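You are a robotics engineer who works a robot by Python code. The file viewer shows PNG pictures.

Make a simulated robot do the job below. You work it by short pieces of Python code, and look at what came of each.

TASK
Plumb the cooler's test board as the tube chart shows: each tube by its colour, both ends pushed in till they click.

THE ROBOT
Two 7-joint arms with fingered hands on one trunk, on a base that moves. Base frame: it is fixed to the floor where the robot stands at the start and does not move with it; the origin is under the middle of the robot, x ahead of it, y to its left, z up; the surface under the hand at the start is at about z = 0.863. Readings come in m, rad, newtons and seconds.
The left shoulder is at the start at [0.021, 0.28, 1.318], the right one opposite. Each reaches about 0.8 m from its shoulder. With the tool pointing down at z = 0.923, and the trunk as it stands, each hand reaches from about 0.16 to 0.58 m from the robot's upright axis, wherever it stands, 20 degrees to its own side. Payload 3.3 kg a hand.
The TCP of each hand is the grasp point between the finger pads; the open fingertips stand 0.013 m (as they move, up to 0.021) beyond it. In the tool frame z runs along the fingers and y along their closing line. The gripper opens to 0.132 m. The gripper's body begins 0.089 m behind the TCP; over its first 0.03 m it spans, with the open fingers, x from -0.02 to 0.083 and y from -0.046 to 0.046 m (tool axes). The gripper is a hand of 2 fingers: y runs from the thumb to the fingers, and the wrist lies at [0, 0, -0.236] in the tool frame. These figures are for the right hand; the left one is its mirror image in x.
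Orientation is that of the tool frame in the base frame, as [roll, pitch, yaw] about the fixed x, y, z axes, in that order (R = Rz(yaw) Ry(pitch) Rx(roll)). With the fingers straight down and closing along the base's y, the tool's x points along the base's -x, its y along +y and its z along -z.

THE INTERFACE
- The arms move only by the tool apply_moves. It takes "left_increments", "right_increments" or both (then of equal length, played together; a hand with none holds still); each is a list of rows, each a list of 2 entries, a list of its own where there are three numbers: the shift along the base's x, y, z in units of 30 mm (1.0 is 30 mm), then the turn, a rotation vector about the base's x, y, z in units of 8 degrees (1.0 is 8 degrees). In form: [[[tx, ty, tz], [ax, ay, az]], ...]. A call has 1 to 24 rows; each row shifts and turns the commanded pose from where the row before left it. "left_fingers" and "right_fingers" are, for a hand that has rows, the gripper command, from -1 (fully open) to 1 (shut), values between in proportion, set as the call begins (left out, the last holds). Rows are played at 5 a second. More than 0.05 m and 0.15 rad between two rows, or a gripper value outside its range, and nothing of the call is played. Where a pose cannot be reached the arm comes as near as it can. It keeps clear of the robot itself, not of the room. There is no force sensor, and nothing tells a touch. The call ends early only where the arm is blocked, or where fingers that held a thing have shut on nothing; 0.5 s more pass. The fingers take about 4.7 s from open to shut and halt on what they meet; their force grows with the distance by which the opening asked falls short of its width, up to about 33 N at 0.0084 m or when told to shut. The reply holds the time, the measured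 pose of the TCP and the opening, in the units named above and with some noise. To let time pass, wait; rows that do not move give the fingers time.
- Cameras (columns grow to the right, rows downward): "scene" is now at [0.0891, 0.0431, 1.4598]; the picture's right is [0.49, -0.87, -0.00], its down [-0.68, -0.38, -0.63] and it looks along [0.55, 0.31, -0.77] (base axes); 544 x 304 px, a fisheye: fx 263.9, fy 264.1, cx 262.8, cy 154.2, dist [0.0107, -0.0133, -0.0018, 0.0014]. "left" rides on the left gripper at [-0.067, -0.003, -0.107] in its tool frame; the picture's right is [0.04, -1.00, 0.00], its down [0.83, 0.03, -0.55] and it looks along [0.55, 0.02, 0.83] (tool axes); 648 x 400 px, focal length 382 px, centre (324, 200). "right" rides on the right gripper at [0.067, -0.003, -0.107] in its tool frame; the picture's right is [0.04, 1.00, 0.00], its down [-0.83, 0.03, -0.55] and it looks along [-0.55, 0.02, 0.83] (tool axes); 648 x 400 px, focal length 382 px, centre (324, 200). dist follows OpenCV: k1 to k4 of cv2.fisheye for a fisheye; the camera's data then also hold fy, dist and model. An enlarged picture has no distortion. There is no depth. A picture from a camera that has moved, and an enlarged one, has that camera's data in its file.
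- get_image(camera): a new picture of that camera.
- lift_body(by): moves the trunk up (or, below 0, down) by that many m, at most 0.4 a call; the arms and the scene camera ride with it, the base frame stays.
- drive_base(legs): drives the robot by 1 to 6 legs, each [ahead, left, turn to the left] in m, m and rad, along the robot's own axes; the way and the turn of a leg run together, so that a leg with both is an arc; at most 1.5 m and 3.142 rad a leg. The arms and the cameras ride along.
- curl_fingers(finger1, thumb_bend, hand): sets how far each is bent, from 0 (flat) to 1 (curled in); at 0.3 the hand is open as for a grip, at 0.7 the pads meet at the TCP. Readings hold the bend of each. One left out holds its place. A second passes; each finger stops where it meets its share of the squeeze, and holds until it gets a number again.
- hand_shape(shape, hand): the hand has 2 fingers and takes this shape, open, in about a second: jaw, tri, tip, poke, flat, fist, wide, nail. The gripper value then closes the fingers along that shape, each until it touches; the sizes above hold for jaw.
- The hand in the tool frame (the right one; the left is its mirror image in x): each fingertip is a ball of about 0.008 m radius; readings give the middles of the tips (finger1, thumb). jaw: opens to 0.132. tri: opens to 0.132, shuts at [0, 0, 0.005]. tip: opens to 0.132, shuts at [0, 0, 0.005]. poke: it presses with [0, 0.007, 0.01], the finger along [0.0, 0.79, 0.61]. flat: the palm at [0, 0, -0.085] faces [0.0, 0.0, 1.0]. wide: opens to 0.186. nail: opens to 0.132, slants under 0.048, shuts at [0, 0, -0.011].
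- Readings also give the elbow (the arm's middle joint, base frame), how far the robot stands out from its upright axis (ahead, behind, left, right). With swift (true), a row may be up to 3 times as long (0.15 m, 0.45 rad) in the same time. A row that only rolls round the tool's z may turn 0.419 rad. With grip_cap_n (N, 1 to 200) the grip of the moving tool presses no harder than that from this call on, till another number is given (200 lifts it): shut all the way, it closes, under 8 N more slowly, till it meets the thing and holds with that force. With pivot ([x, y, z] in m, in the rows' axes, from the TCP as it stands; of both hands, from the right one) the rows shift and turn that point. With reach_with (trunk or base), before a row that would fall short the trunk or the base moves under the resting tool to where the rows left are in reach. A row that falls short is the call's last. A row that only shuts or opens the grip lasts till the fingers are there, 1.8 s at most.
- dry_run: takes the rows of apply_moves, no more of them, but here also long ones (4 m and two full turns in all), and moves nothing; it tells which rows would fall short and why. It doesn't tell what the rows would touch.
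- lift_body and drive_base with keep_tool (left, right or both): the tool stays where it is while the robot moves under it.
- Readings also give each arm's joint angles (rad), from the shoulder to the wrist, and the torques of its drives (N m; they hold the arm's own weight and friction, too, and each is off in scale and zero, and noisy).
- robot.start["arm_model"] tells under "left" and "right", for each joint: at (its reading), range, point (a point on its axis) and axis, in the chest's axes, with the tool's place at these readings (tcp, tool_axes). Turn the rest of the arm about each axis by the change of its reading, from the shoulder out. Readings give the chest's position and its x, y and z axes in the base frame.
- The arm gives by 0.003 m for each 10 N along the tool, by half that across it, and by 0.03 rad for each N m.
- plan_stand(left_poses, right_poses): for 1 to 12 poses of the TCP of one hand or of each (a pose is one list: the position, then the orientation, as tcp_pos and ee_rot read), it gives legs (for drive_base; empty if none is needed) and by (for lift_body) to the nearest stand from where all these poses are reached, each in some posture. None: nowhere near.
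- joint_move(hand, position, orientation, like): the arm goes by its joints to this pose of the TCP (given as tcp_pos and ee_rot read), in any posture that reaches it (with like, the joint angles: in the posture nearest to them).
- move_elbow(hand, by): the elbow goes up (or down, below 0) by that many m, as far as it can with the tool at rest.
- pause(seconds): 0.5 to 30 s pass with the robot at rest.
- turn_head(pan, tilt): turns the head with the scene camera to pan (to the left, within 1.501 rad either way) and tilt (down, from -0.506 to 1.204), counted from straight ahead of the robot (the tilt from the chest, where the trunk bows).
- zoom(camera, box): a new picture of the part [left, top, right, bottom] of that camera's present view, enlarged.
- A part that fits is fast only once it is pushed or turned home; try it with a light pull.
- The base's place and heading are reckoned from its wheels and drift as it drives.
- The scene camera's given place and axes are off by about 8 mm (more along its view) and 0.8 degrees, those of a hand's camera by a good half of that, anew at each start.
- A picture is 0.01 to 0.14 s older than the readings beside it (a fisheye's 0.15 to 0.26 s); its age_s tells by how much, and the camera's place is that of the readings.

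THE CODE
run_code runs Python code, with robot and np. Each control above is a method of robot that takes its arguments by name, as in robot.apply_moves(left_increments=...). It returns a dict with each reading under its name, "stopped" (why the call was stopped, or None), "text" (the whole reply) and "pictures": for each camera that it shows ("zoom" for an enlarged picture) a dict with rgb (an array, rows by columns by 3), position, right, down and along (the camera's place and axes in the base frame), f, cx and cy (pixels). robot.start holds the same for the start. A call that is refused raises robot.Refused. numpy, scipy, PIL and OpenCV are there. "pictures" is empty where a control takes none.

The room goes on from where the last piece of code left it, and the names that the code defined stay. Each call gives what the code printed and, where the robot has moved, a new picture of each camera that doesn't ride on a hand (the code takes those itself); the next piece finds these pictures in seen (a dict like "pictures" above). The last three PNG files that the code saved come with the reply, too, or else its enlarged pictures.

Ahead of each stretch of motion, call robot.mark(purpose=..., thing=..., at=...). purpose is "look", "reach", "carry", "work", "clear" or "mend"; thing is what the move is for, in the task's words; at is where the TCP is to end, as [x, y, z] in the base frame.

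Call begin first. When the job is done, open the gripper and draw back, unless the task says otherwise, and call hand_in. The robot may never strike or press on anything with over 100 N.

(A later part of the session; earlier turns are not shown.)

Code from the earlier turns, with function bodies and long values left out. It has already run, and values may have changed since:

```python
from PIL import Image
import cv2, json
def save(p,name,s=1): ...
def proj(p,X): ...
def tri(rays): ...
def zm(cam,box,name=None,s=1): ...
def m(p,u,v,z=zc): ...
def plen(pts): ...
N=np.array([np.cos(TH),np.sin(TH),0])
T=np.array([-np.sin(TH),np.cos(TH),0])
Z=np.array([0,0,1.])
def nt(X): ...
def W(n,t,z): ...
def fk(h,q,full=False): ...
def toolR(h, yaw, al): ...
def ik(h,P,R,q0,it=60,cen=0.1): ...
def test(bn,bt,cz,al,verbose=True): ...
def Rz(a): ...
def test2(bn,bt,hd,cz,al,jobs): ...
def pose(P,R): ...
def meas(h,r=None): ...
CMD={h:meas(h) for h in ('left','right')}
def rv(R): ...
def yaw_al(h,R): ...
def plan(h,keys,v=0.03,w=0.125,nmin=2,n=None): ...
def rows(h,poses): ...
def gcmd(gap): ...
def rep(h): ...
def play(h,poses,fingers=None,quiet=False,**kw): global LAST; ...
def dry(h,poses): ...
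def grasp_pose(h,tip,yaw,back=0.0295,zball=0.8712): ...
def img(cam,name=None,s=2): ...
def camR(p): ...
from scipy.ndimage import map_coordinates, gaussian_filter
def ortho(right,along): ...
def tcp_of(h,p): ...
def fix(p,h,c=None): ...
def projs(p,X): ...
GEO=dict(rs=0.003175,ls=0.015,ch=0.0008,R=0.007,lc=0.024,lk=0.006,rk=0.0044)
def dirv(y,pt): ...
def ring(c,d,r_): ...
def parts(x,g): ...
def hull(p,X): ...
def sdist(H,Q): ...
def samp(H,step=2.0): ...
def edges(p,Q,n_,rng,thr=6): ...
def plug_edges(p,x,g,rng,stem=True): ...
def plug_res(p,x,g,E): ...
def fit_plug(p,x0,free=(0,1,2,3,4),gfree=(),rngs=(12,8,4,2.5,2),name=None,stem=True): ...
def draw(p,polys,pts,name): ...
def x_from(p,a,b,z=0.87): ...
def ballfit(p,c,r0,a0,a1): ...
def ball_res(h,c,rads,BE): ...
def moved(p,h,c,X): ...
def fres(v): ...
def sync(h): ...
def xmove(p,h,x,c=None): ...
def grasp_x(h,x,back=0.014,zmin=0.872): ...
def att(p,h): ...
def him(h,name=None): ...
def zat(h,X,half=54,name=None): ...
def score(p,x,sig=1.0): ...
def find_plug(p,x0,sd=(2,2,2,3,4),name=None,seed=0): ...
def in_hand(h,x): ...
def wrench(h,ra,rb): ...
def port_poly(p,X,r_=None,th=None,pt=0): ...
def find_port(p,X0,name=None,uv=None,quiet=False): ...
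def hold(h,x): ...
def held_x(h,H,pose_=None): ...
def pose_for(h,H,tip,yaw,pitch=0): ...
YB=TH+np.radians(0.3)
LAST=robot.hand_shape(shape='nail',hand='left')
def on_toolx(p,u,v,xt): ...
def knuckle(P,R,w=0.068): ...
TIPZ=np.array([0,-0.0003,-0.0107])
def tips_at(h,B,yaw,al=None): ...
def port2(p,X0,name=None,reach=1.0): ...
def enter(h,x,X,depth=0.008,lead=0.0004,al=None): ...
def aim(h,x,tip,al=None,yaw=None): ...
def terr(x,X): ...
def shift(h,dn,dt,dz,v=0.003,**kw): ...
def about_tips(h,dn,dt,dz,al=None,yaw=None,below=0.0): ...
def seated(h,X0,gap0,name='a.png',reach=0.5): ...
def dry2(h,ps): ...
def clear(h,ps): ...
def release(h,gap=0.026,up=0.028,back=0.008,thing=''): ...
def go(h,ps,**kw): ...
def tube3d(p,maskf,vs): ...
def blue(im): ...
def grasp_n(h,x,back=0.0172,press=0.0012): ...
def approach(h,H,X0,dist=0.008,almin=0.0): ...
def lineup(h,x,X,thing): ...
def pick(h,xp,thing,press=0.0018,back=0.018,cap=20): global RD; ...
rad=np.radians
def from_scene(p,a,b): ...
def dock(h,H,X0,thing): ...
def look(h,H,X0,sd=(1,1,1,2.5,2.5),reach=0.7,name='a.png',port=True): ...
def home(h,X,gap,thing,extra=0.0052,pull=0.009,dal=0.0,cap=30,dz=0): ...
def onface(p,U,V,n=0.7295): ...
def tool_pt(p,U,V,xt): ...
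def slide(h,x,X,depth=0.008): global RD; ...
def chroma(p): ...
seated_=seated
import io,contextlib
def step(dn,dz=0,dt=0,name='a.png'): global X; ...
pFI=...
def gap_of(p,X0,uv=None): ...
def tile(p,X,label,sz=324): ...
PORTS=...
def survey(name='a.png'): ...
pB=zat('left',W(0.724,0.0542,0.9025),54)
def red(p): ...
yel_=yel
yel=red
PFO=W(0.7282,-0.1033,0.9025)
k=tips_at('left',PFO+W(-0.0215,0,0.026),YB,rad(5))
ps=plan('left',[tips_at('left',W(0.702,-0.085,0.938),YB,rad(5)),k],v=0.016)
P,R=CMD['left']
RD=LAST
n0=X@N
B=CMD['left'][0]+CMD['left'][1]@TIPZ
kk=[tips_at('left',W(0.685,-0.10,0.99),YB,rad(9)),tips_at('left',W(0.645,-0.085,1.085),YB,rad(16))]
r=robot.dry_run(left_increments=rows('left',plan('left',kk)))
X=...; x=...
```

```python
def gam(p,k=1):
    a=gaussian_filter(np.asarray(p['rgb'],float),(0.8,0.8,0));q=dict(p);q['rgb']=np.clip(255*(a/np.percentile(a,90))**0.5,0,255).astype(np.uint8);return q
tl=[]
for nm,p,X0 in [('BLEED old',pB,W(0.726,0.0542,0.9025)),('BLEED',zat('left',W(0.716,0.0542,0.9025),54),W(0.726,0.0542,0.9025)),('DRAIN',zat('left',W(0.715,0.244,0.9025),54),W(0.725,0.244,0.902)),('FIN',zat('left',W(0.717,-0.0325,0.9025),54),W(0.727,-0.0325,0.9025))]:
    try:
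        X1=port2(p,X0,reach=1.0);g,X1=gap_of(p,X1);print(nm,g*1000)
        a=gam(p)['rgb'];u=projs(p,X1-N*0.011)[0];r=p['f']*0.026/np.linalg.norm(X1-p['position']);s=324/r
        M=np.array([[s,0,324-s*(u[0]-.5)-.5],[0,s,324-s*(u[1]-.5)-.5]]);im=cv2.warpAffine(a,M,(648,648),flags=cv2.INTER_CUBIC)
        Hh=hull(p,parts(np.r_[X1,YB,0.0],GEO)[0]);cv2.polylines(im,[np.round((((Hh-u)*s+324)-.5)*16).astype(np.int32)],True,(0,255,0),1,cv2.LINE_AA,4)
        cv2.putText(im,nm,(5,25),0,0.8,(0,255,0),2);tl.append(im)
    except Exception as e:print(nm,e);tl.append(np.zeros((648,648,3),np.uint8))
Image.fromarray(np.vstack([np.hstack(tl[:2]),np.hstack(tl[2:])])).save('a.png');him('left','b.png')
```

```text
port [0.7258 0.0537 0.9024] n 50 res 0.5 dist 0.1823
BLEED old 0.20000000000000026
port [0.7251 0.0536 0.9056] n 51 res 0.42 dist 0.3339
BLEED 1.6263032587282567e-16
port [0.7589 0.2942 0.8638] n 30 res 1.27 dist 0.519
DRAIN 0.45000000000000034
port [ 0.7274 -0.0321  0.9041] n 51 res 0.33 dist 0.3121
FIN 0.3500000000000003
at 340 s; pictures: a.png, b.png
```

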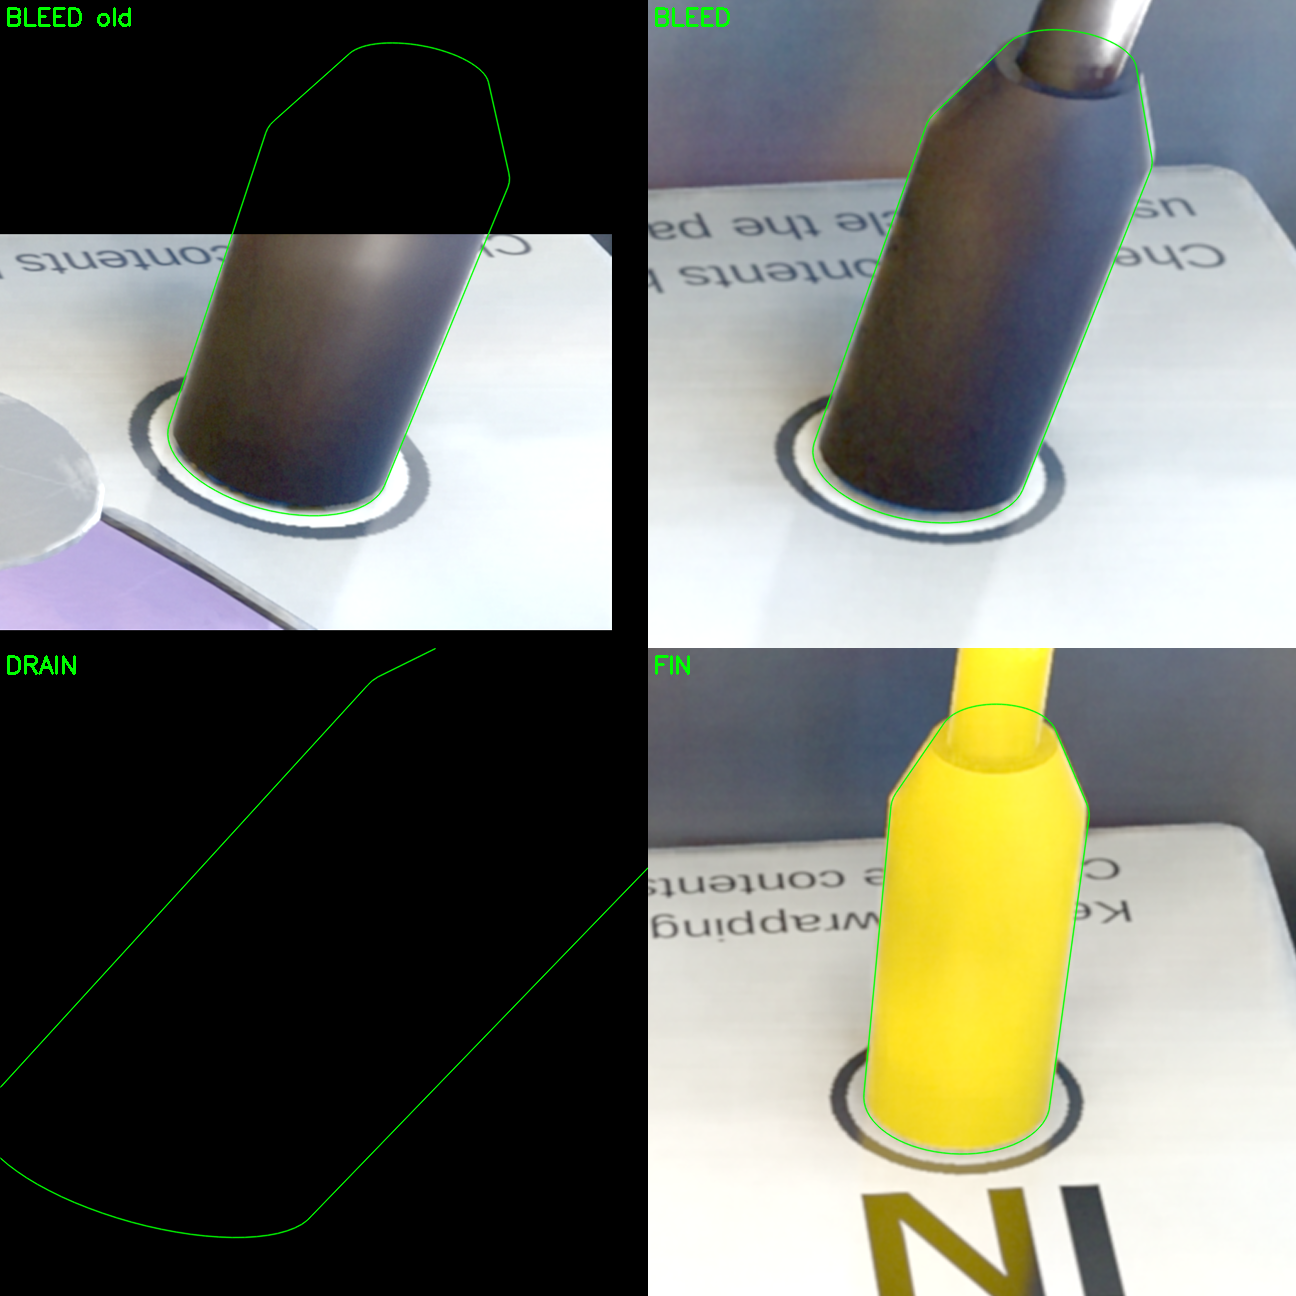

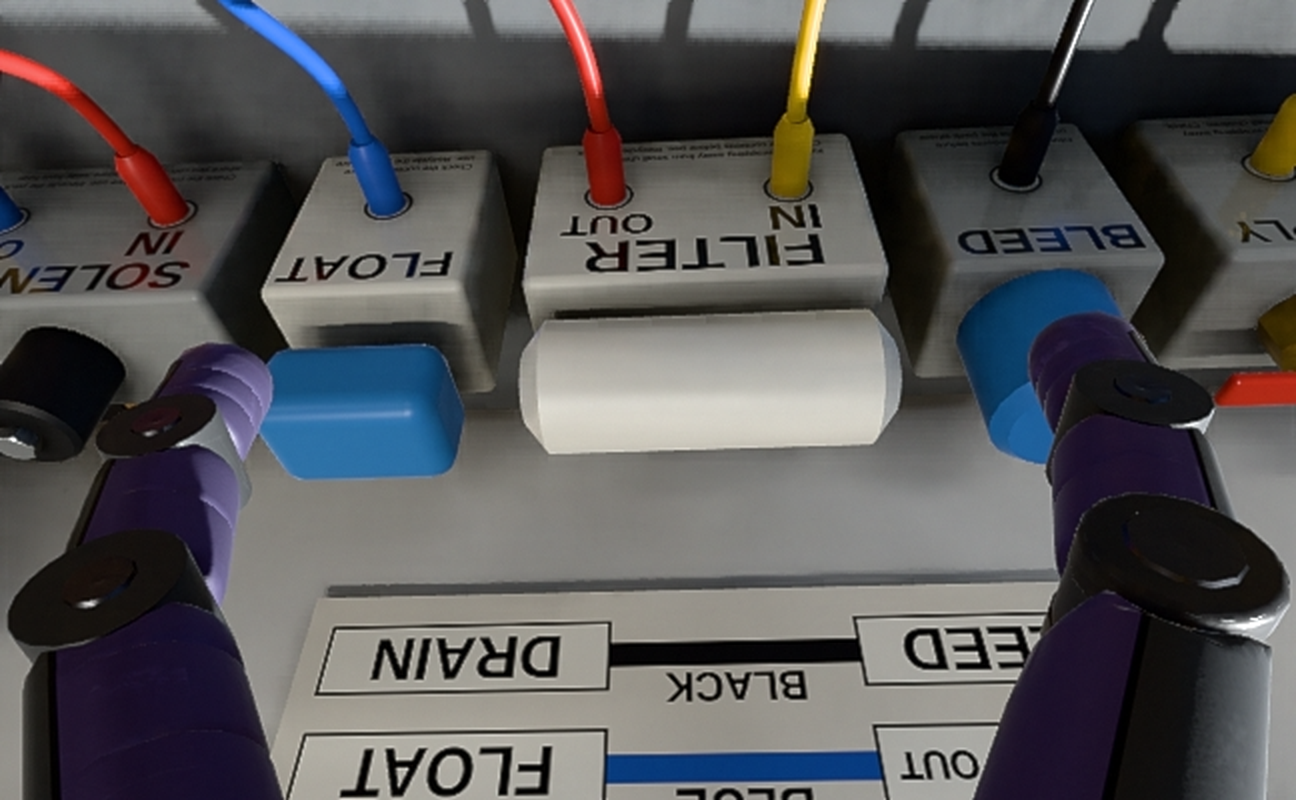

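```python
seated_c=seated;seated=seated_;RP=0.00898
PB=W(0.7263,0.0541,0.9025)
k=tips_at('left',PB+W(-0.0205,0,0.026),YB,rad(5))
robot.mark(purpose='mend',thing='black tube end in BLEED',at=(k[0]-Z*0.026).tolist())
ps=plan('left',[tips_at('left',W(0.675,0.015,1.01),YB,rad(10)),tips_at('left',W(0.699,0.051,0.958),YB,rad(6)),k],v=0.017);print(len(ps),clear('left',ps))
play('left',ps,fingers=gcmd(0.027))
x,X=seated('left',PB,0.001,reach=0.7)
p=zat('left',X-N*0.004,54);save(gam(p),'c.png',2);print(gap_of(p,X)[0])
p=zat('left',W(0.722,0.149,0.9025),54);save(p,'b.png',2)
```

```text
16 [245 242 239 236 232 226 220  75  49  43  37  31  26  18  14  13]
left t 343.7 ntz [0.7068 0.0507 0.9173] err mm [ 0.1 -3.1 -0.5] rot err deg [ 0.03 -0.04 -0.17] gap 0.0268 stopped None
  q [1.646, 1.094, -2.142, 1.333, -1.011, 0.087, 0.67] tau [10.81, -0.53, 4.61, -0.21, 0.09, 0.07, -0.02]
port [0.7263 0.055  0.9027] n 49 res 0.26 dist 0.1512
GAP mm 0.7
tips: behind face 20.1, left -1.1, above axis 26.4 mm; yaw diff 0.0
0.00010000000000000021
at 344 s; pictures: scene, a.png, c.png, b.png
```

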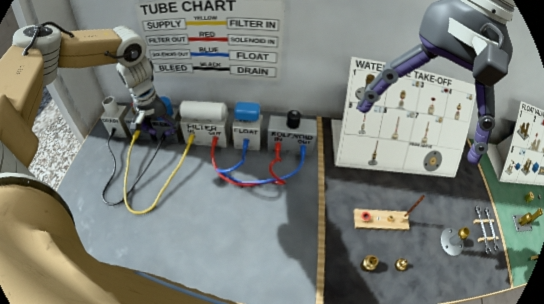

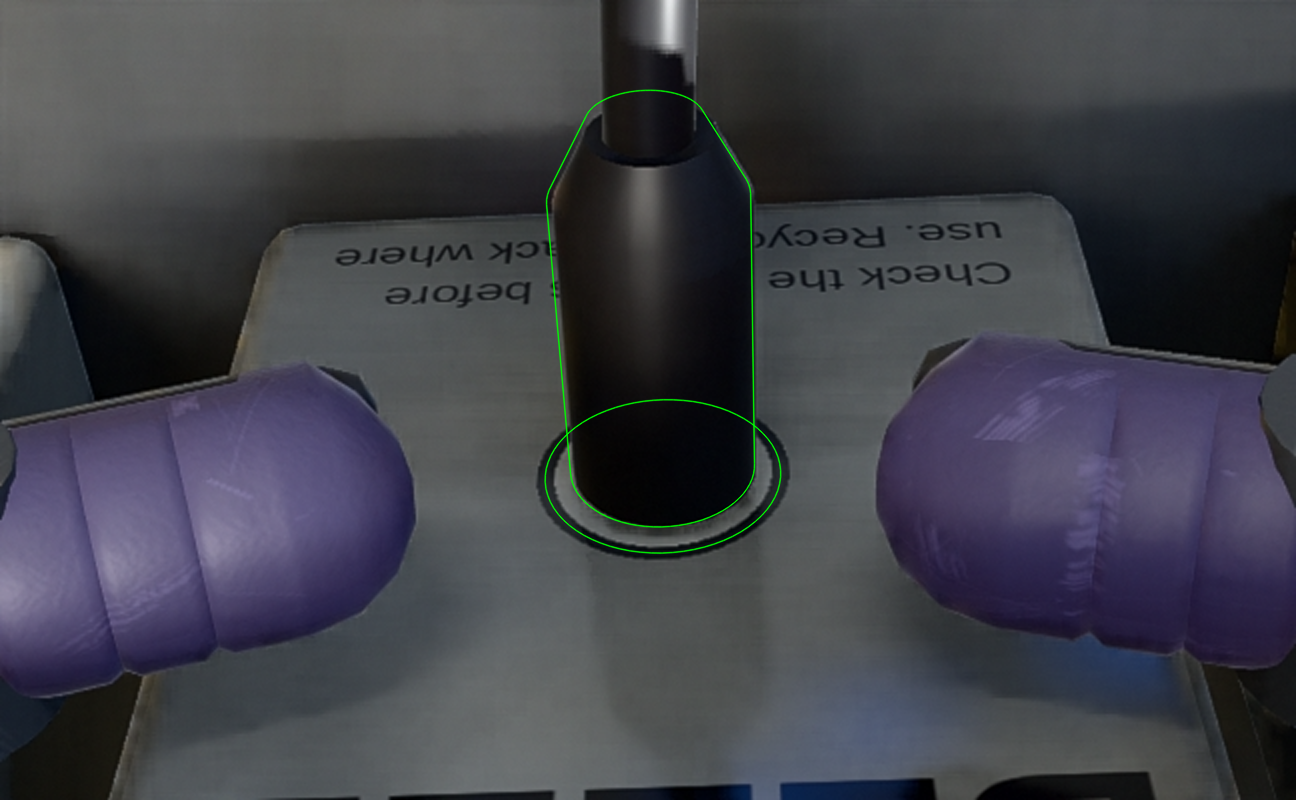

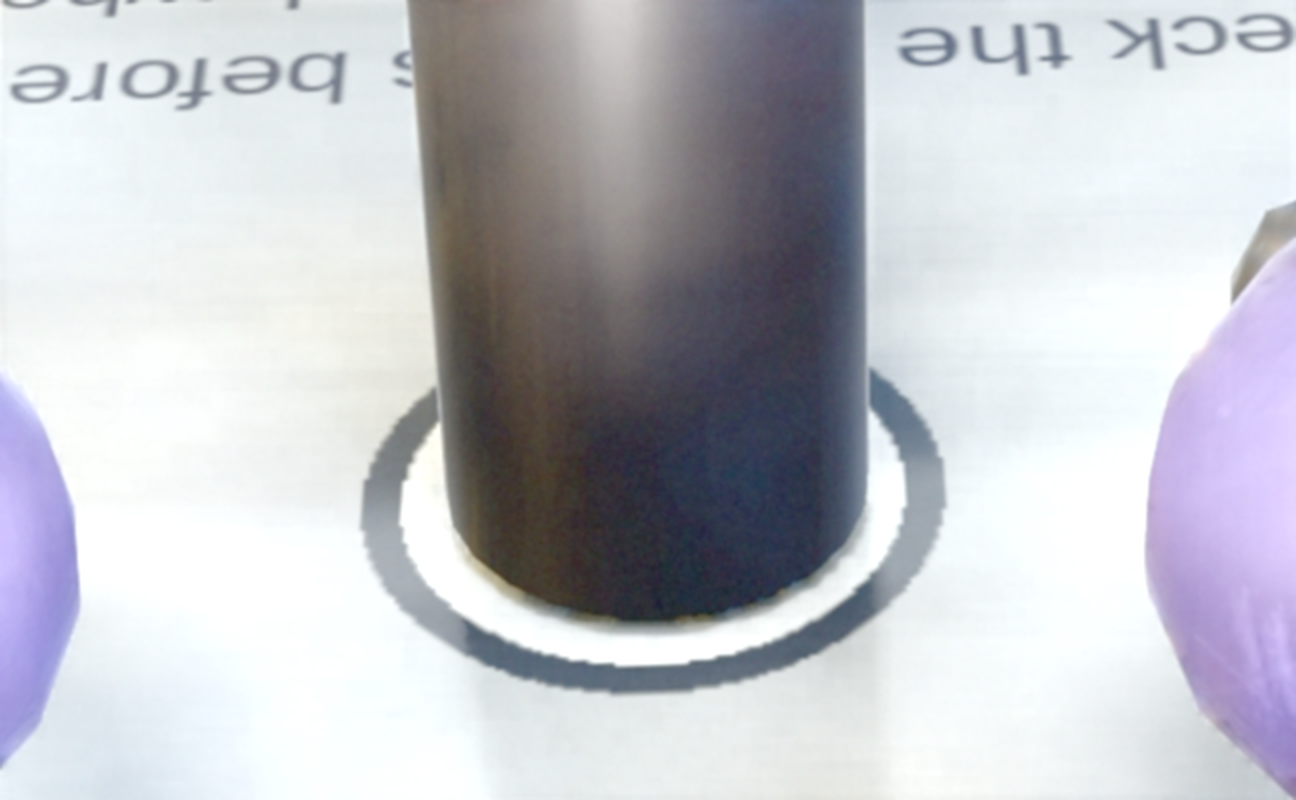

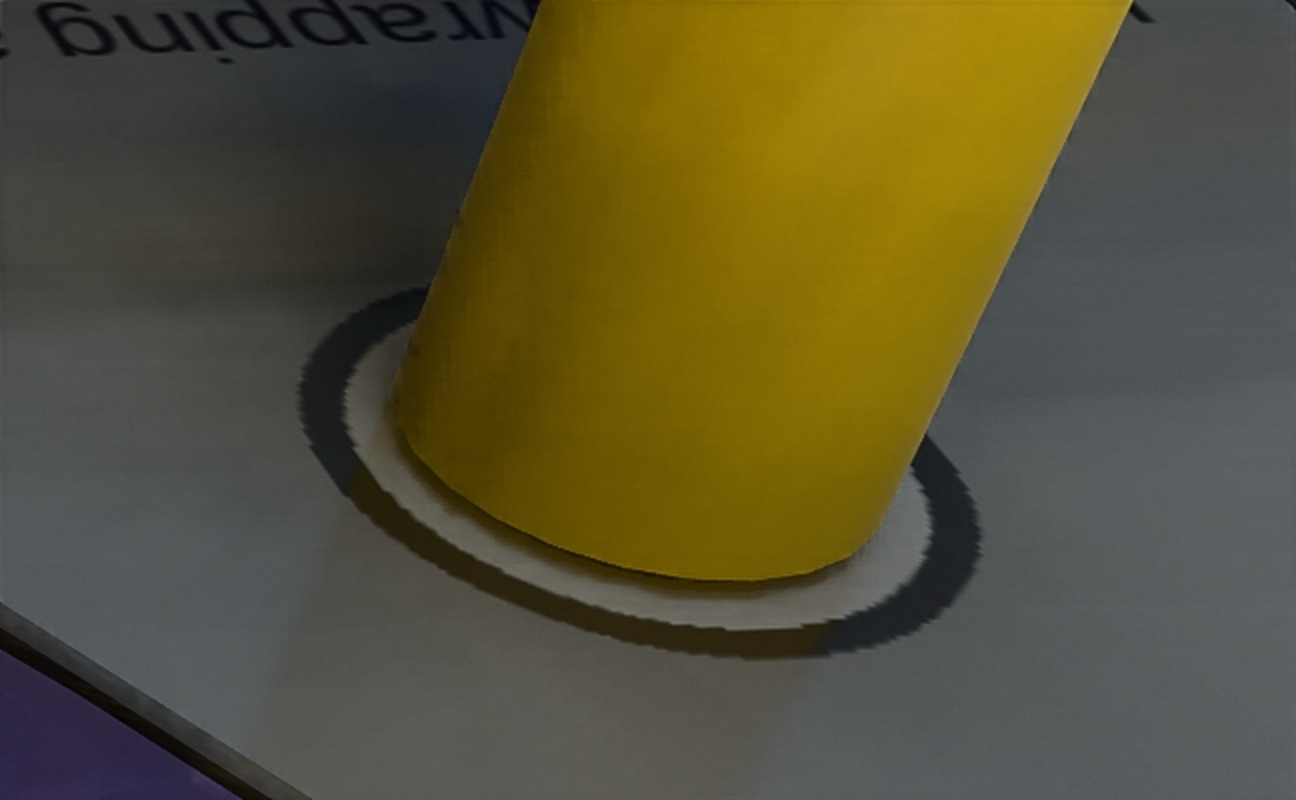

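```python
def chan(p,c):
    a=np.asarray(p['rgb'],float)
    return {'y':np.maximum((a[...,0]+a[...,1])/2-a[...,2],0),'r':np.maximum(a[...,0]-(a[...,1]+a[...,2])/2,0),'b':np.maximum(a[...,2]-a[...,0],0),'k':-np.log(a.mean(2)+6)}[c]
def gap_c(p,X0,c):
    X=find_port(p,X0,uv=projs(p,X0)[0],quiet=True);dB=dirv(YB,0);im=gaussian_filter(chan(p,c),0.6)
    v=lambda U:map_coordinates(im,[U[:,1]-.5,U[:,0]-.5],order=1,mode='nearest')
    def sc(g):
        H_=hull(p,parts(np.r_[X-dB*g,YB,0.0],GEO)[0]);Q,n_=samp(H_,1.0);ax=projs(p,X+dB*0.01)[0]-projs(p,X)[0];ax/=np.linalg.norm(ax);k=n_@ax>0.5
        return (v(Q[k]-n_[k]*.7)-v(Q[k]+n_[k]*.7)).mean()
    gs=np.arange(-0.0004,0.004,0.00005);return round(gs[np.argmax([sc(g) for g in gs])]*1000,2)
COL=dict(DRAIN='k',SUPPLY='y',BLEED='k',FIN='y',FOUT='r',FLOAT='b',SIN='r',SOUT='b')
def survey2():
    o={}
    for nm,uv in PORTS.items():
        p=zm('scene',[uv[0]-16,uv[1]-16,uv[0]+16,uv[1]+16]);X0=W(*onface(p,544,544,n=0.727))
        try:
            with contextlib.redirect_stdout(io.StringIO()):X1=port2(p,X0,reach=1.0)
            assert np.linalg.norm(X1-X0)<0.04;o[nm]=float(gap_c(p,X1,COL[nm]))
        except Exception as e:o[nm]=None
    print(o)
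X1=port2(p,W(0.725,0.149,0.9025),reach=0.5);print('SUPPLY hand',gap_c(p,X1,'y'),'FIN hand',gap_c(pFI,W(0.7274,-0.0326,0.9024),'y'))
survey2()
P,R=CMD['left']
play('left',plan('left',[(P+W(0.0013,0.001,-0.0262),R)],v=0.011));RD=LAST
x,X=seated('left',X,0.001,name='b.png');n0=X@N
B=CMD['left'][0]+CMD['left'][1]@TIPZ;print(nt(B-x[:3])*1000)
if not LAST['stopped'] and abs(B[2]-x[2])<0.003 and abs((B-x[:3])@T)<0.003:
    play('left',[CMD['left']]*3,fingers=1,grip_cap_n=28);print(wrench('left',RD,LAST))
    robot.mark(purpose='work',thing='push black tube end in BLEED home',at=(CMD['left'][0]+N*0.001).tolist())
    F=step(0.0085,name='b.png')
    if GAP<0.00065 and not LAST['stopped']:
        pull=(X@N-n0+0.0012)+0.0008
        robot.mark(purpose='work',thing='light pull on black tube end in BLEED',at=(CMD['left'][0]-N*pull).tolist())
        F=step(-pull)
```

```text
port [0.7249 0.1497 0.902 ] n 52 res 0.6 dist 0.1759
SUPPLY hand 0.85 FIN hand 0.3
{'DRAIN': 0.45, 'SUPPLY': 3.95, 'BLEED': None, 'FIN': 0.4, 'FOUT': 0.25, 'FLOAT': -0.1, 'SIN': 0.1, 'SOUT': 0.25}
left t 345.0 ntz [0.7069 0.0501 0.892 ] err mm [-1.2 -4.7  0.4] rot err deg [ 0.03 -0.04 -0.28] gap 0.0268 stopped None
  q [1.557, 1.061, -2.138, 1.272, -0.932, 0.096, 0.663] tau [10.65, -0.13, 4.42, -0.81, 0.11, 0.15, -0.03]
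port [0.727  0.0552 0.9028] n 47 res 0.28 dist 0.1319
GAP mm 0.8
tips: behind face 19.7, left -0.3, above axis 0.0 mm; yaw diff 0.0
[-19.1013  -0.0973  -0.5003]
left t 346.7 ntz [0.7073 0.0504 0.8918] err mm [-0.7 -4.4  0.2] rot err deg [ 0.03 -0.04 -0.28] gap 0.0084 stopped None
  q [1.557, 1.061, -2.138, 1.271, -0.932, 0.096, 0.661] tau [11.05, 0.08, 4.29, -0.99, -0.42, 0.06, 0.05]
[ 1.5 -1.2 -3.2]
cmd n 716.5  F [-15.3  -2.8   1.6] port [734.1  54.5 902.7] GAP -0.2 tips behind 18.7 None
cmd n 707.4  F [ 2.3  0.5 -4.1] port [725.8  55.2 902.5] GAP -0.1 tips behind 19.3 None
at 349 s; pictures: scene, b.png, a.png, c.png
```

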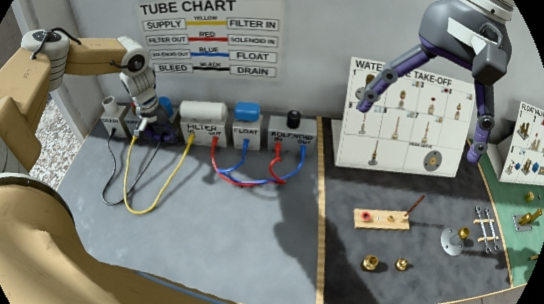

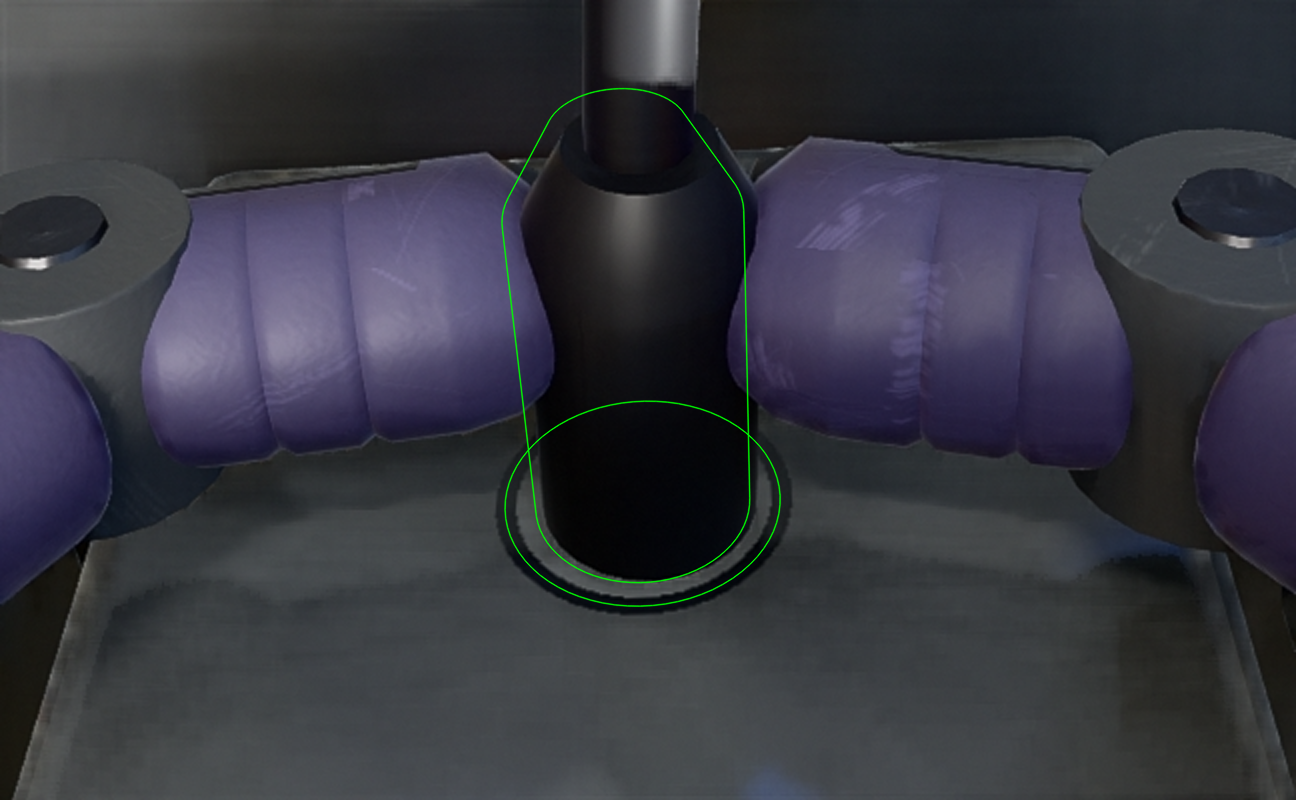

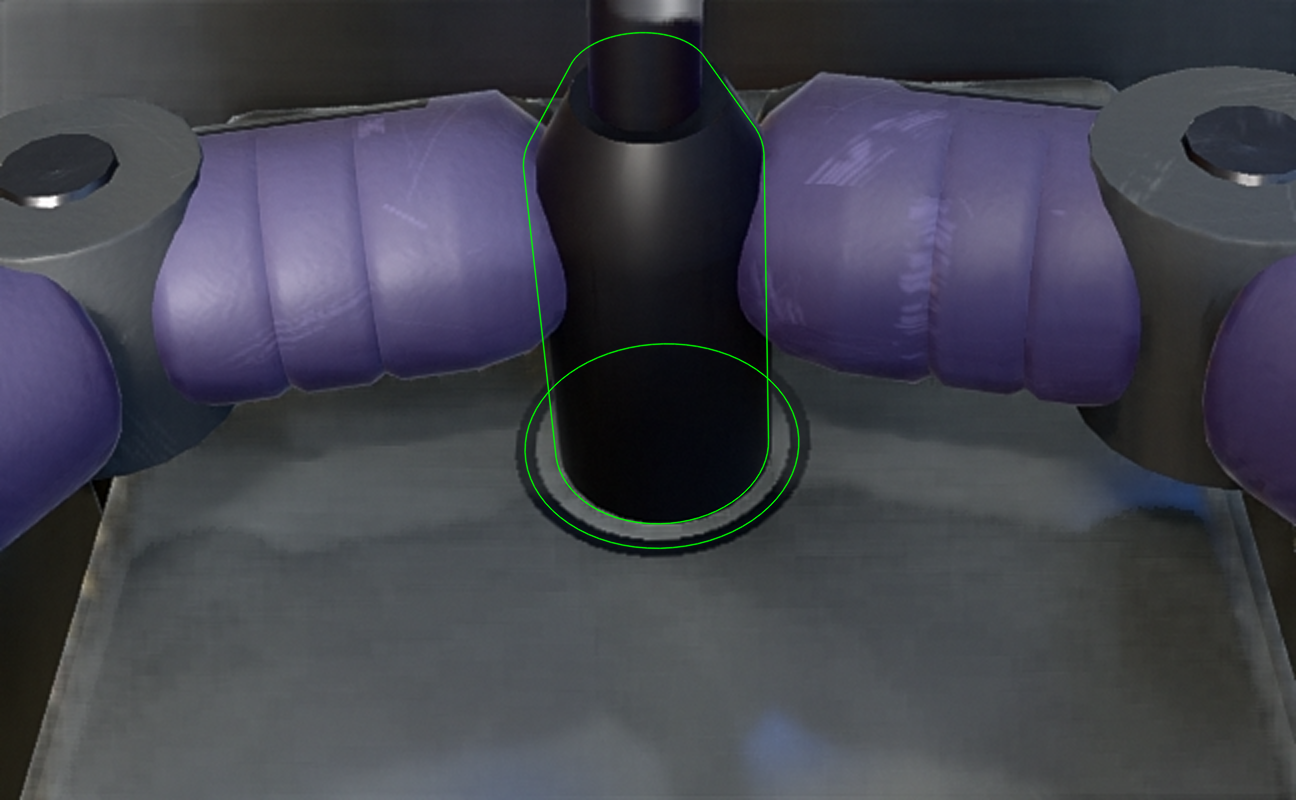

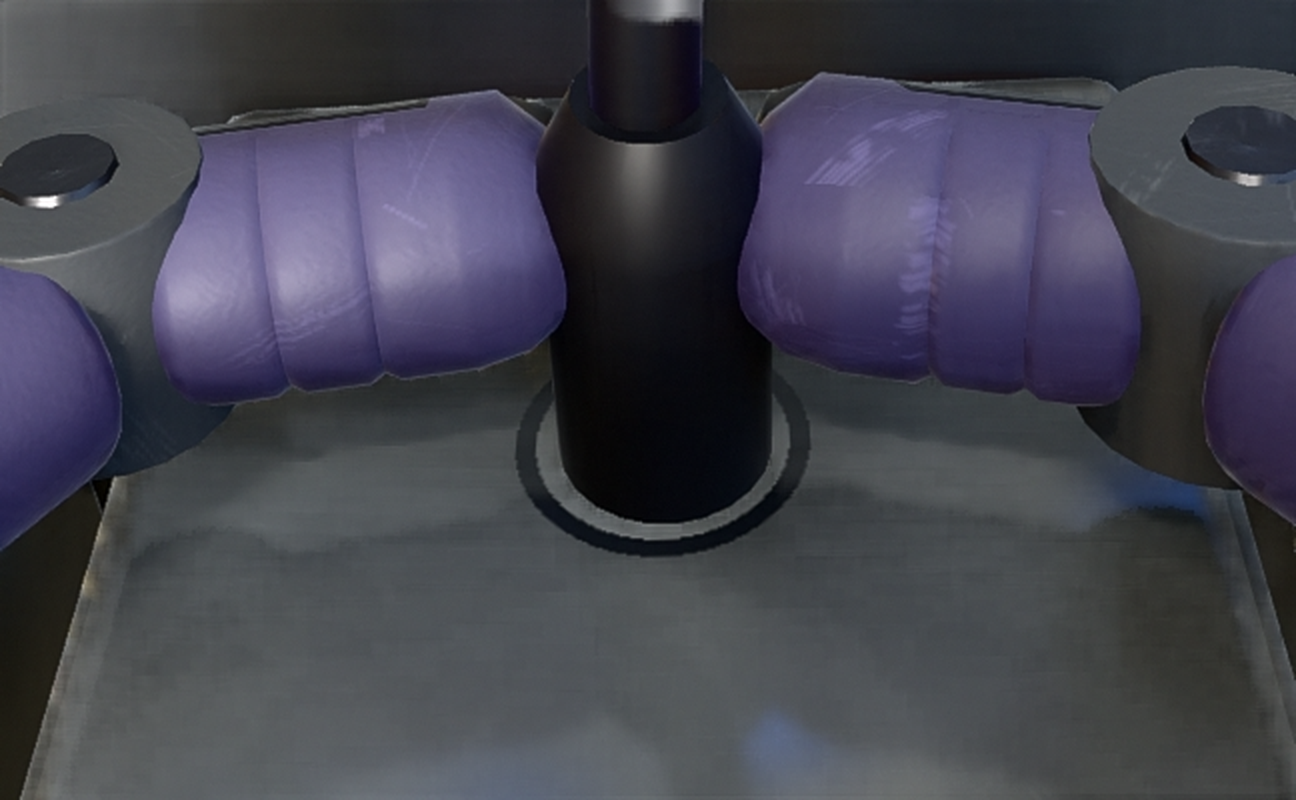

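```python
release('left',gap=0.027,up=0.034,back=0.006,thing='black tube end in BLEED')
if not LAST['stopped']:
    p=zat('left',PB-N*0.004,54);X1=port2(p,PB,reach=0.5);print('BLEED',gap_c(p,X1,'k'));pB2=p
    seated=seated_c;yel=yel_
    PS=W(0.7250,0.1495,0.9022)
    k=tips_at('left',PS+W(-0.0205,0,0.028),YB,rad(5))
    robot.mark(purpose='mend',thing='yellow tube end in SUPPLY',at=(k[0]-Z*0.028).tolist())
    ps=plan('left',[tips_at('left',W(0.701,0.125,0.937),YB,rad(5)),k],v=0.017);print(len(ps),clear('left',ps))
    play('left',ps)
    x,X=seated('left',PS,0.001,reach=0.7)
    pD=zat('left',W(0.721,0.244,0.9022),54);X1=port2(pD,W(0.725,0.244,0.9022),reach=0.6);print('DRAIN',gap_c(pD,X1,'k'))
    pS2=zat('left',X-N*0.004,54);print('SUPPLY',gap_c(pS2,X,'y'))
    Image.fromarray(np.clip(1.7*np.vstack([np.hstack([pB2['rgb'],pS2['rgb']]),np.hstack([pD['rgb'],pFI['rgb']])]),0,255).astype(np.uint8)).save('b.png')
```

```text
left t 351.5 ntz [0.7019 0.0506 0.9262] err mm [ 0.4 -4.3  0.6] rot err deg [ 0.15 -0.16 -0.21] gap 0.0265 stopped None
  q [1.658, 1.124, -2.107, 1.374, -1.052, 0.063, 0.67] tau [10.19, -1.55, 4.83, -0.75, 0.01, 0.17, -0.01]
port [0.726  0.0554 0.9019] n 49 res 0.69 dist 0.1609
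BLEED 0.15
8 [19 19 20 19 18 17 15 14]
left t 353.5 ntz [0.7044 0.146  0.9209] err mm [-1.1 -3.2  1.4] rot err deg [ 0.03 -0.04 -0.34] gap 0.0265 stopped None
  q [1.62, 1.21, -2.143, 1.112, -1.005, 0.206, 0.37] tau [9.39, -0.17, 4.39, -0.7, 0.19, 0.03, 0.05]
port [0.7255 0.1499 0.9026] n 51 res 0.29 dist 0.1528
GAP mm 0.8
tips: behind face 19.8, left -0.6, above axis 27.6 mm; yaw diff 0.0
port [0.7247 0.2452 0.9013] n 49 res 0.54 dist 0.1782
DRAIN 0.05
SUPPLY 0.85
at 354 s; pictures: scene, a.png, c.png, b.png
```

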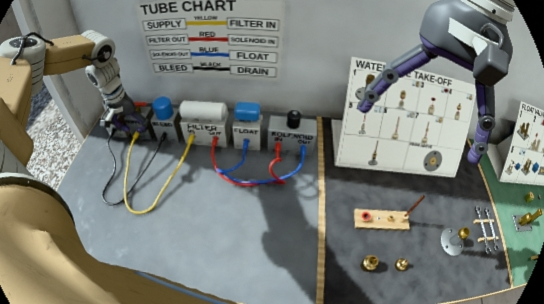

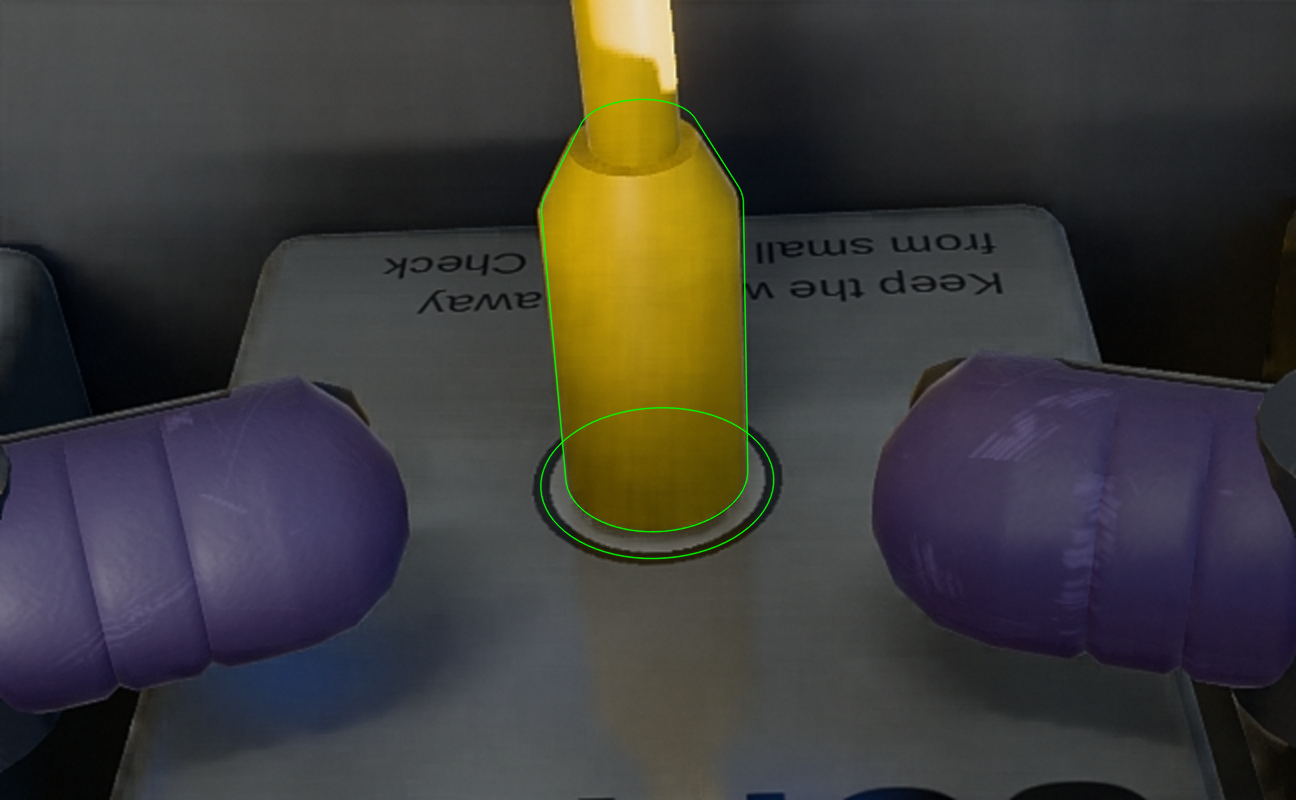

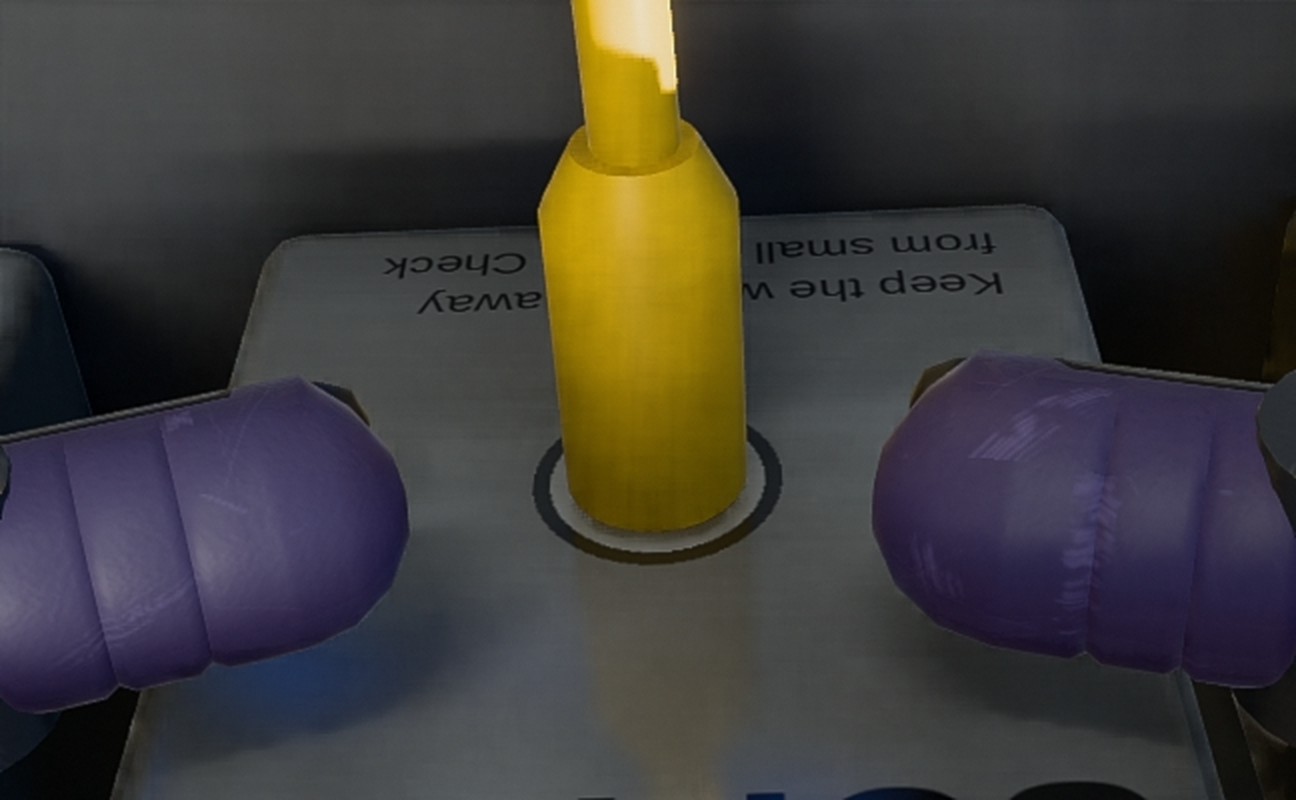

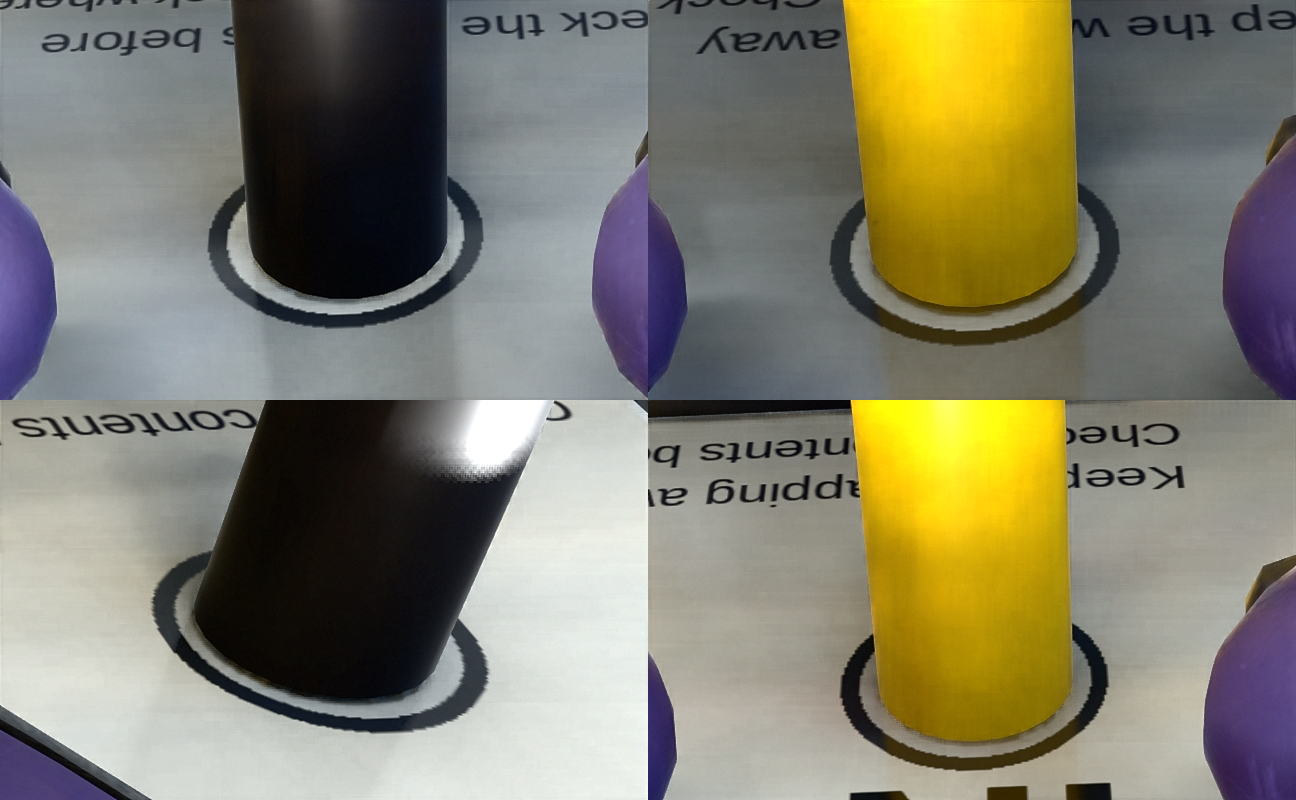

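```python
P,R=CMD['left']
play('left',plan('left',[(P+W(0.0013,0.0004,-0.0278),R)],v=0.011));RD=LAST
x,X=seated('left',X,0.001,name='b.png');n0=X@N
B=CMD['left'][0]+CMD['left'][1]@TIPZ;print(nt(B-x[:3])*1000)
if not LAST['stopped'] and abs(B[2]-x[2])<0.003 and abs((B-x[:3])@T)<0.003:
    play('left',[CMD['left']]*3,fingers=1,grip_cap_n=28);print(wrench('left',RD,LAST))
    robot.mark(purpose='work',thing='push yellow tube end in SUPPLY home',at=(CMD['left'][0]+N*0.001).tolist())
    F=step(0.0083,name='b.png')
    if GAP<0.00045 and not LAST['stopped']:
        pull=(X@N-n0+0.0011)+0.0008
        robot.mark(purpose='work',thing='light pull on yellow tube end in SUPPLY',at=(CMD['left'][0]-N*pull).tolist())
        F=step(-pull)
        if GAP<0.00045 and not LAST['stopped']:
            release('left',gap=0.027,up=0.034,back=0.006,thing='yellow tube end in SUPPLY')
            pS2=zat('left',PS-N*0.004,54);X1=port2(pS2,PS,reach=0.5);print('SUPPLY',gap_c(pS2,X1,'y'));save(pS2,'b.png',2)
            acc=[zat('left',W(0.721,0.245,0.9018),54) for i in range(6)];pD=dict(acc[0]);pD['rgb']=np.mean([a['rgb'] for a in acc],0)
            XD=port2(pD,W(0.725,0.245,0.9018),reach=0.6);print('DRAIN',gap_c(pD,XD,'k'))
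            draw(gam(pD),[hull(pD,parts(np.r_[XD,YB,0.0],GEO)[0])],[],'a.png');save(gam(pD),'c.png',2)
```

```text
left t 355.0 ntz [0.7059 0.1464 0.8916] err mm [-0.9 -3.2 -0.1] rot err deg [ 0.15 -0.04 -0.21] gap 0.0265 stopped None
  q [1.506, 1.166, -2.136, 1.047, -0.909, 0.237, 0.387] tau [9.51, 1.07, 3.9, -1.04, 0.03, 0.04, 0.07]
port [0.7256 0.1491 0.903 ] n 51 res 0.29 dist 0.1318
GAP mm 0.9
tips: behind face 18.8, left 0.7, above axis -0.5 mm; yaw diff 0.0
[-18.9436   0.8348  -0.5629]
left t 356.8 ntz [0.706  0.1462 0.8917] err mm [-0.8 -3.4 -0. ] rot err deg [ 0.15 -0.04 -0.33] gap 0.0081 stopped None
  q [1.508, 1.166, -2.136, 1.047, -0.909, 0.237, 0.387] tau [9.14, 0.89, 3.48, -1.76, -0.12, -0.15, 0.04]
[ 0.  -1.   0.3]
cmd n 715.0  F [-15.3  -3.6   1.1] port [732.5 149.6 903. ] GAP 0.1 tips behind 18.3 None
cmd n 706.3  F [ 5.   1.5 -1.8] port [724.7 150.5 902.6] GAP 0.0 tips behind 19.4 None
left t 362.5 ntz [0.699  0.1467 0.9263] err mm [-1.3 -2.9  0.6] rot err deg [ 0.15 -0.1  -0.21] gap 0.028 stopped None
  q [1.632, 1.244, -2.105, 1.157, -1.045, 0.169, 0.365] tau [8.61, -0.95, 4.56, -0.8, 0.09, 0.11, 0.04]
port [0.7257 0.15   0.9022] n 52 res 0.6 dist 0.1614
SUPPLY 0.3
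port [0.7251 0.2453 0.9007] n 50 res 0.49 dist 0.1856
DRAIN 0.05
at 363 s; pictures: scene, b.png, a.png, c.png
```

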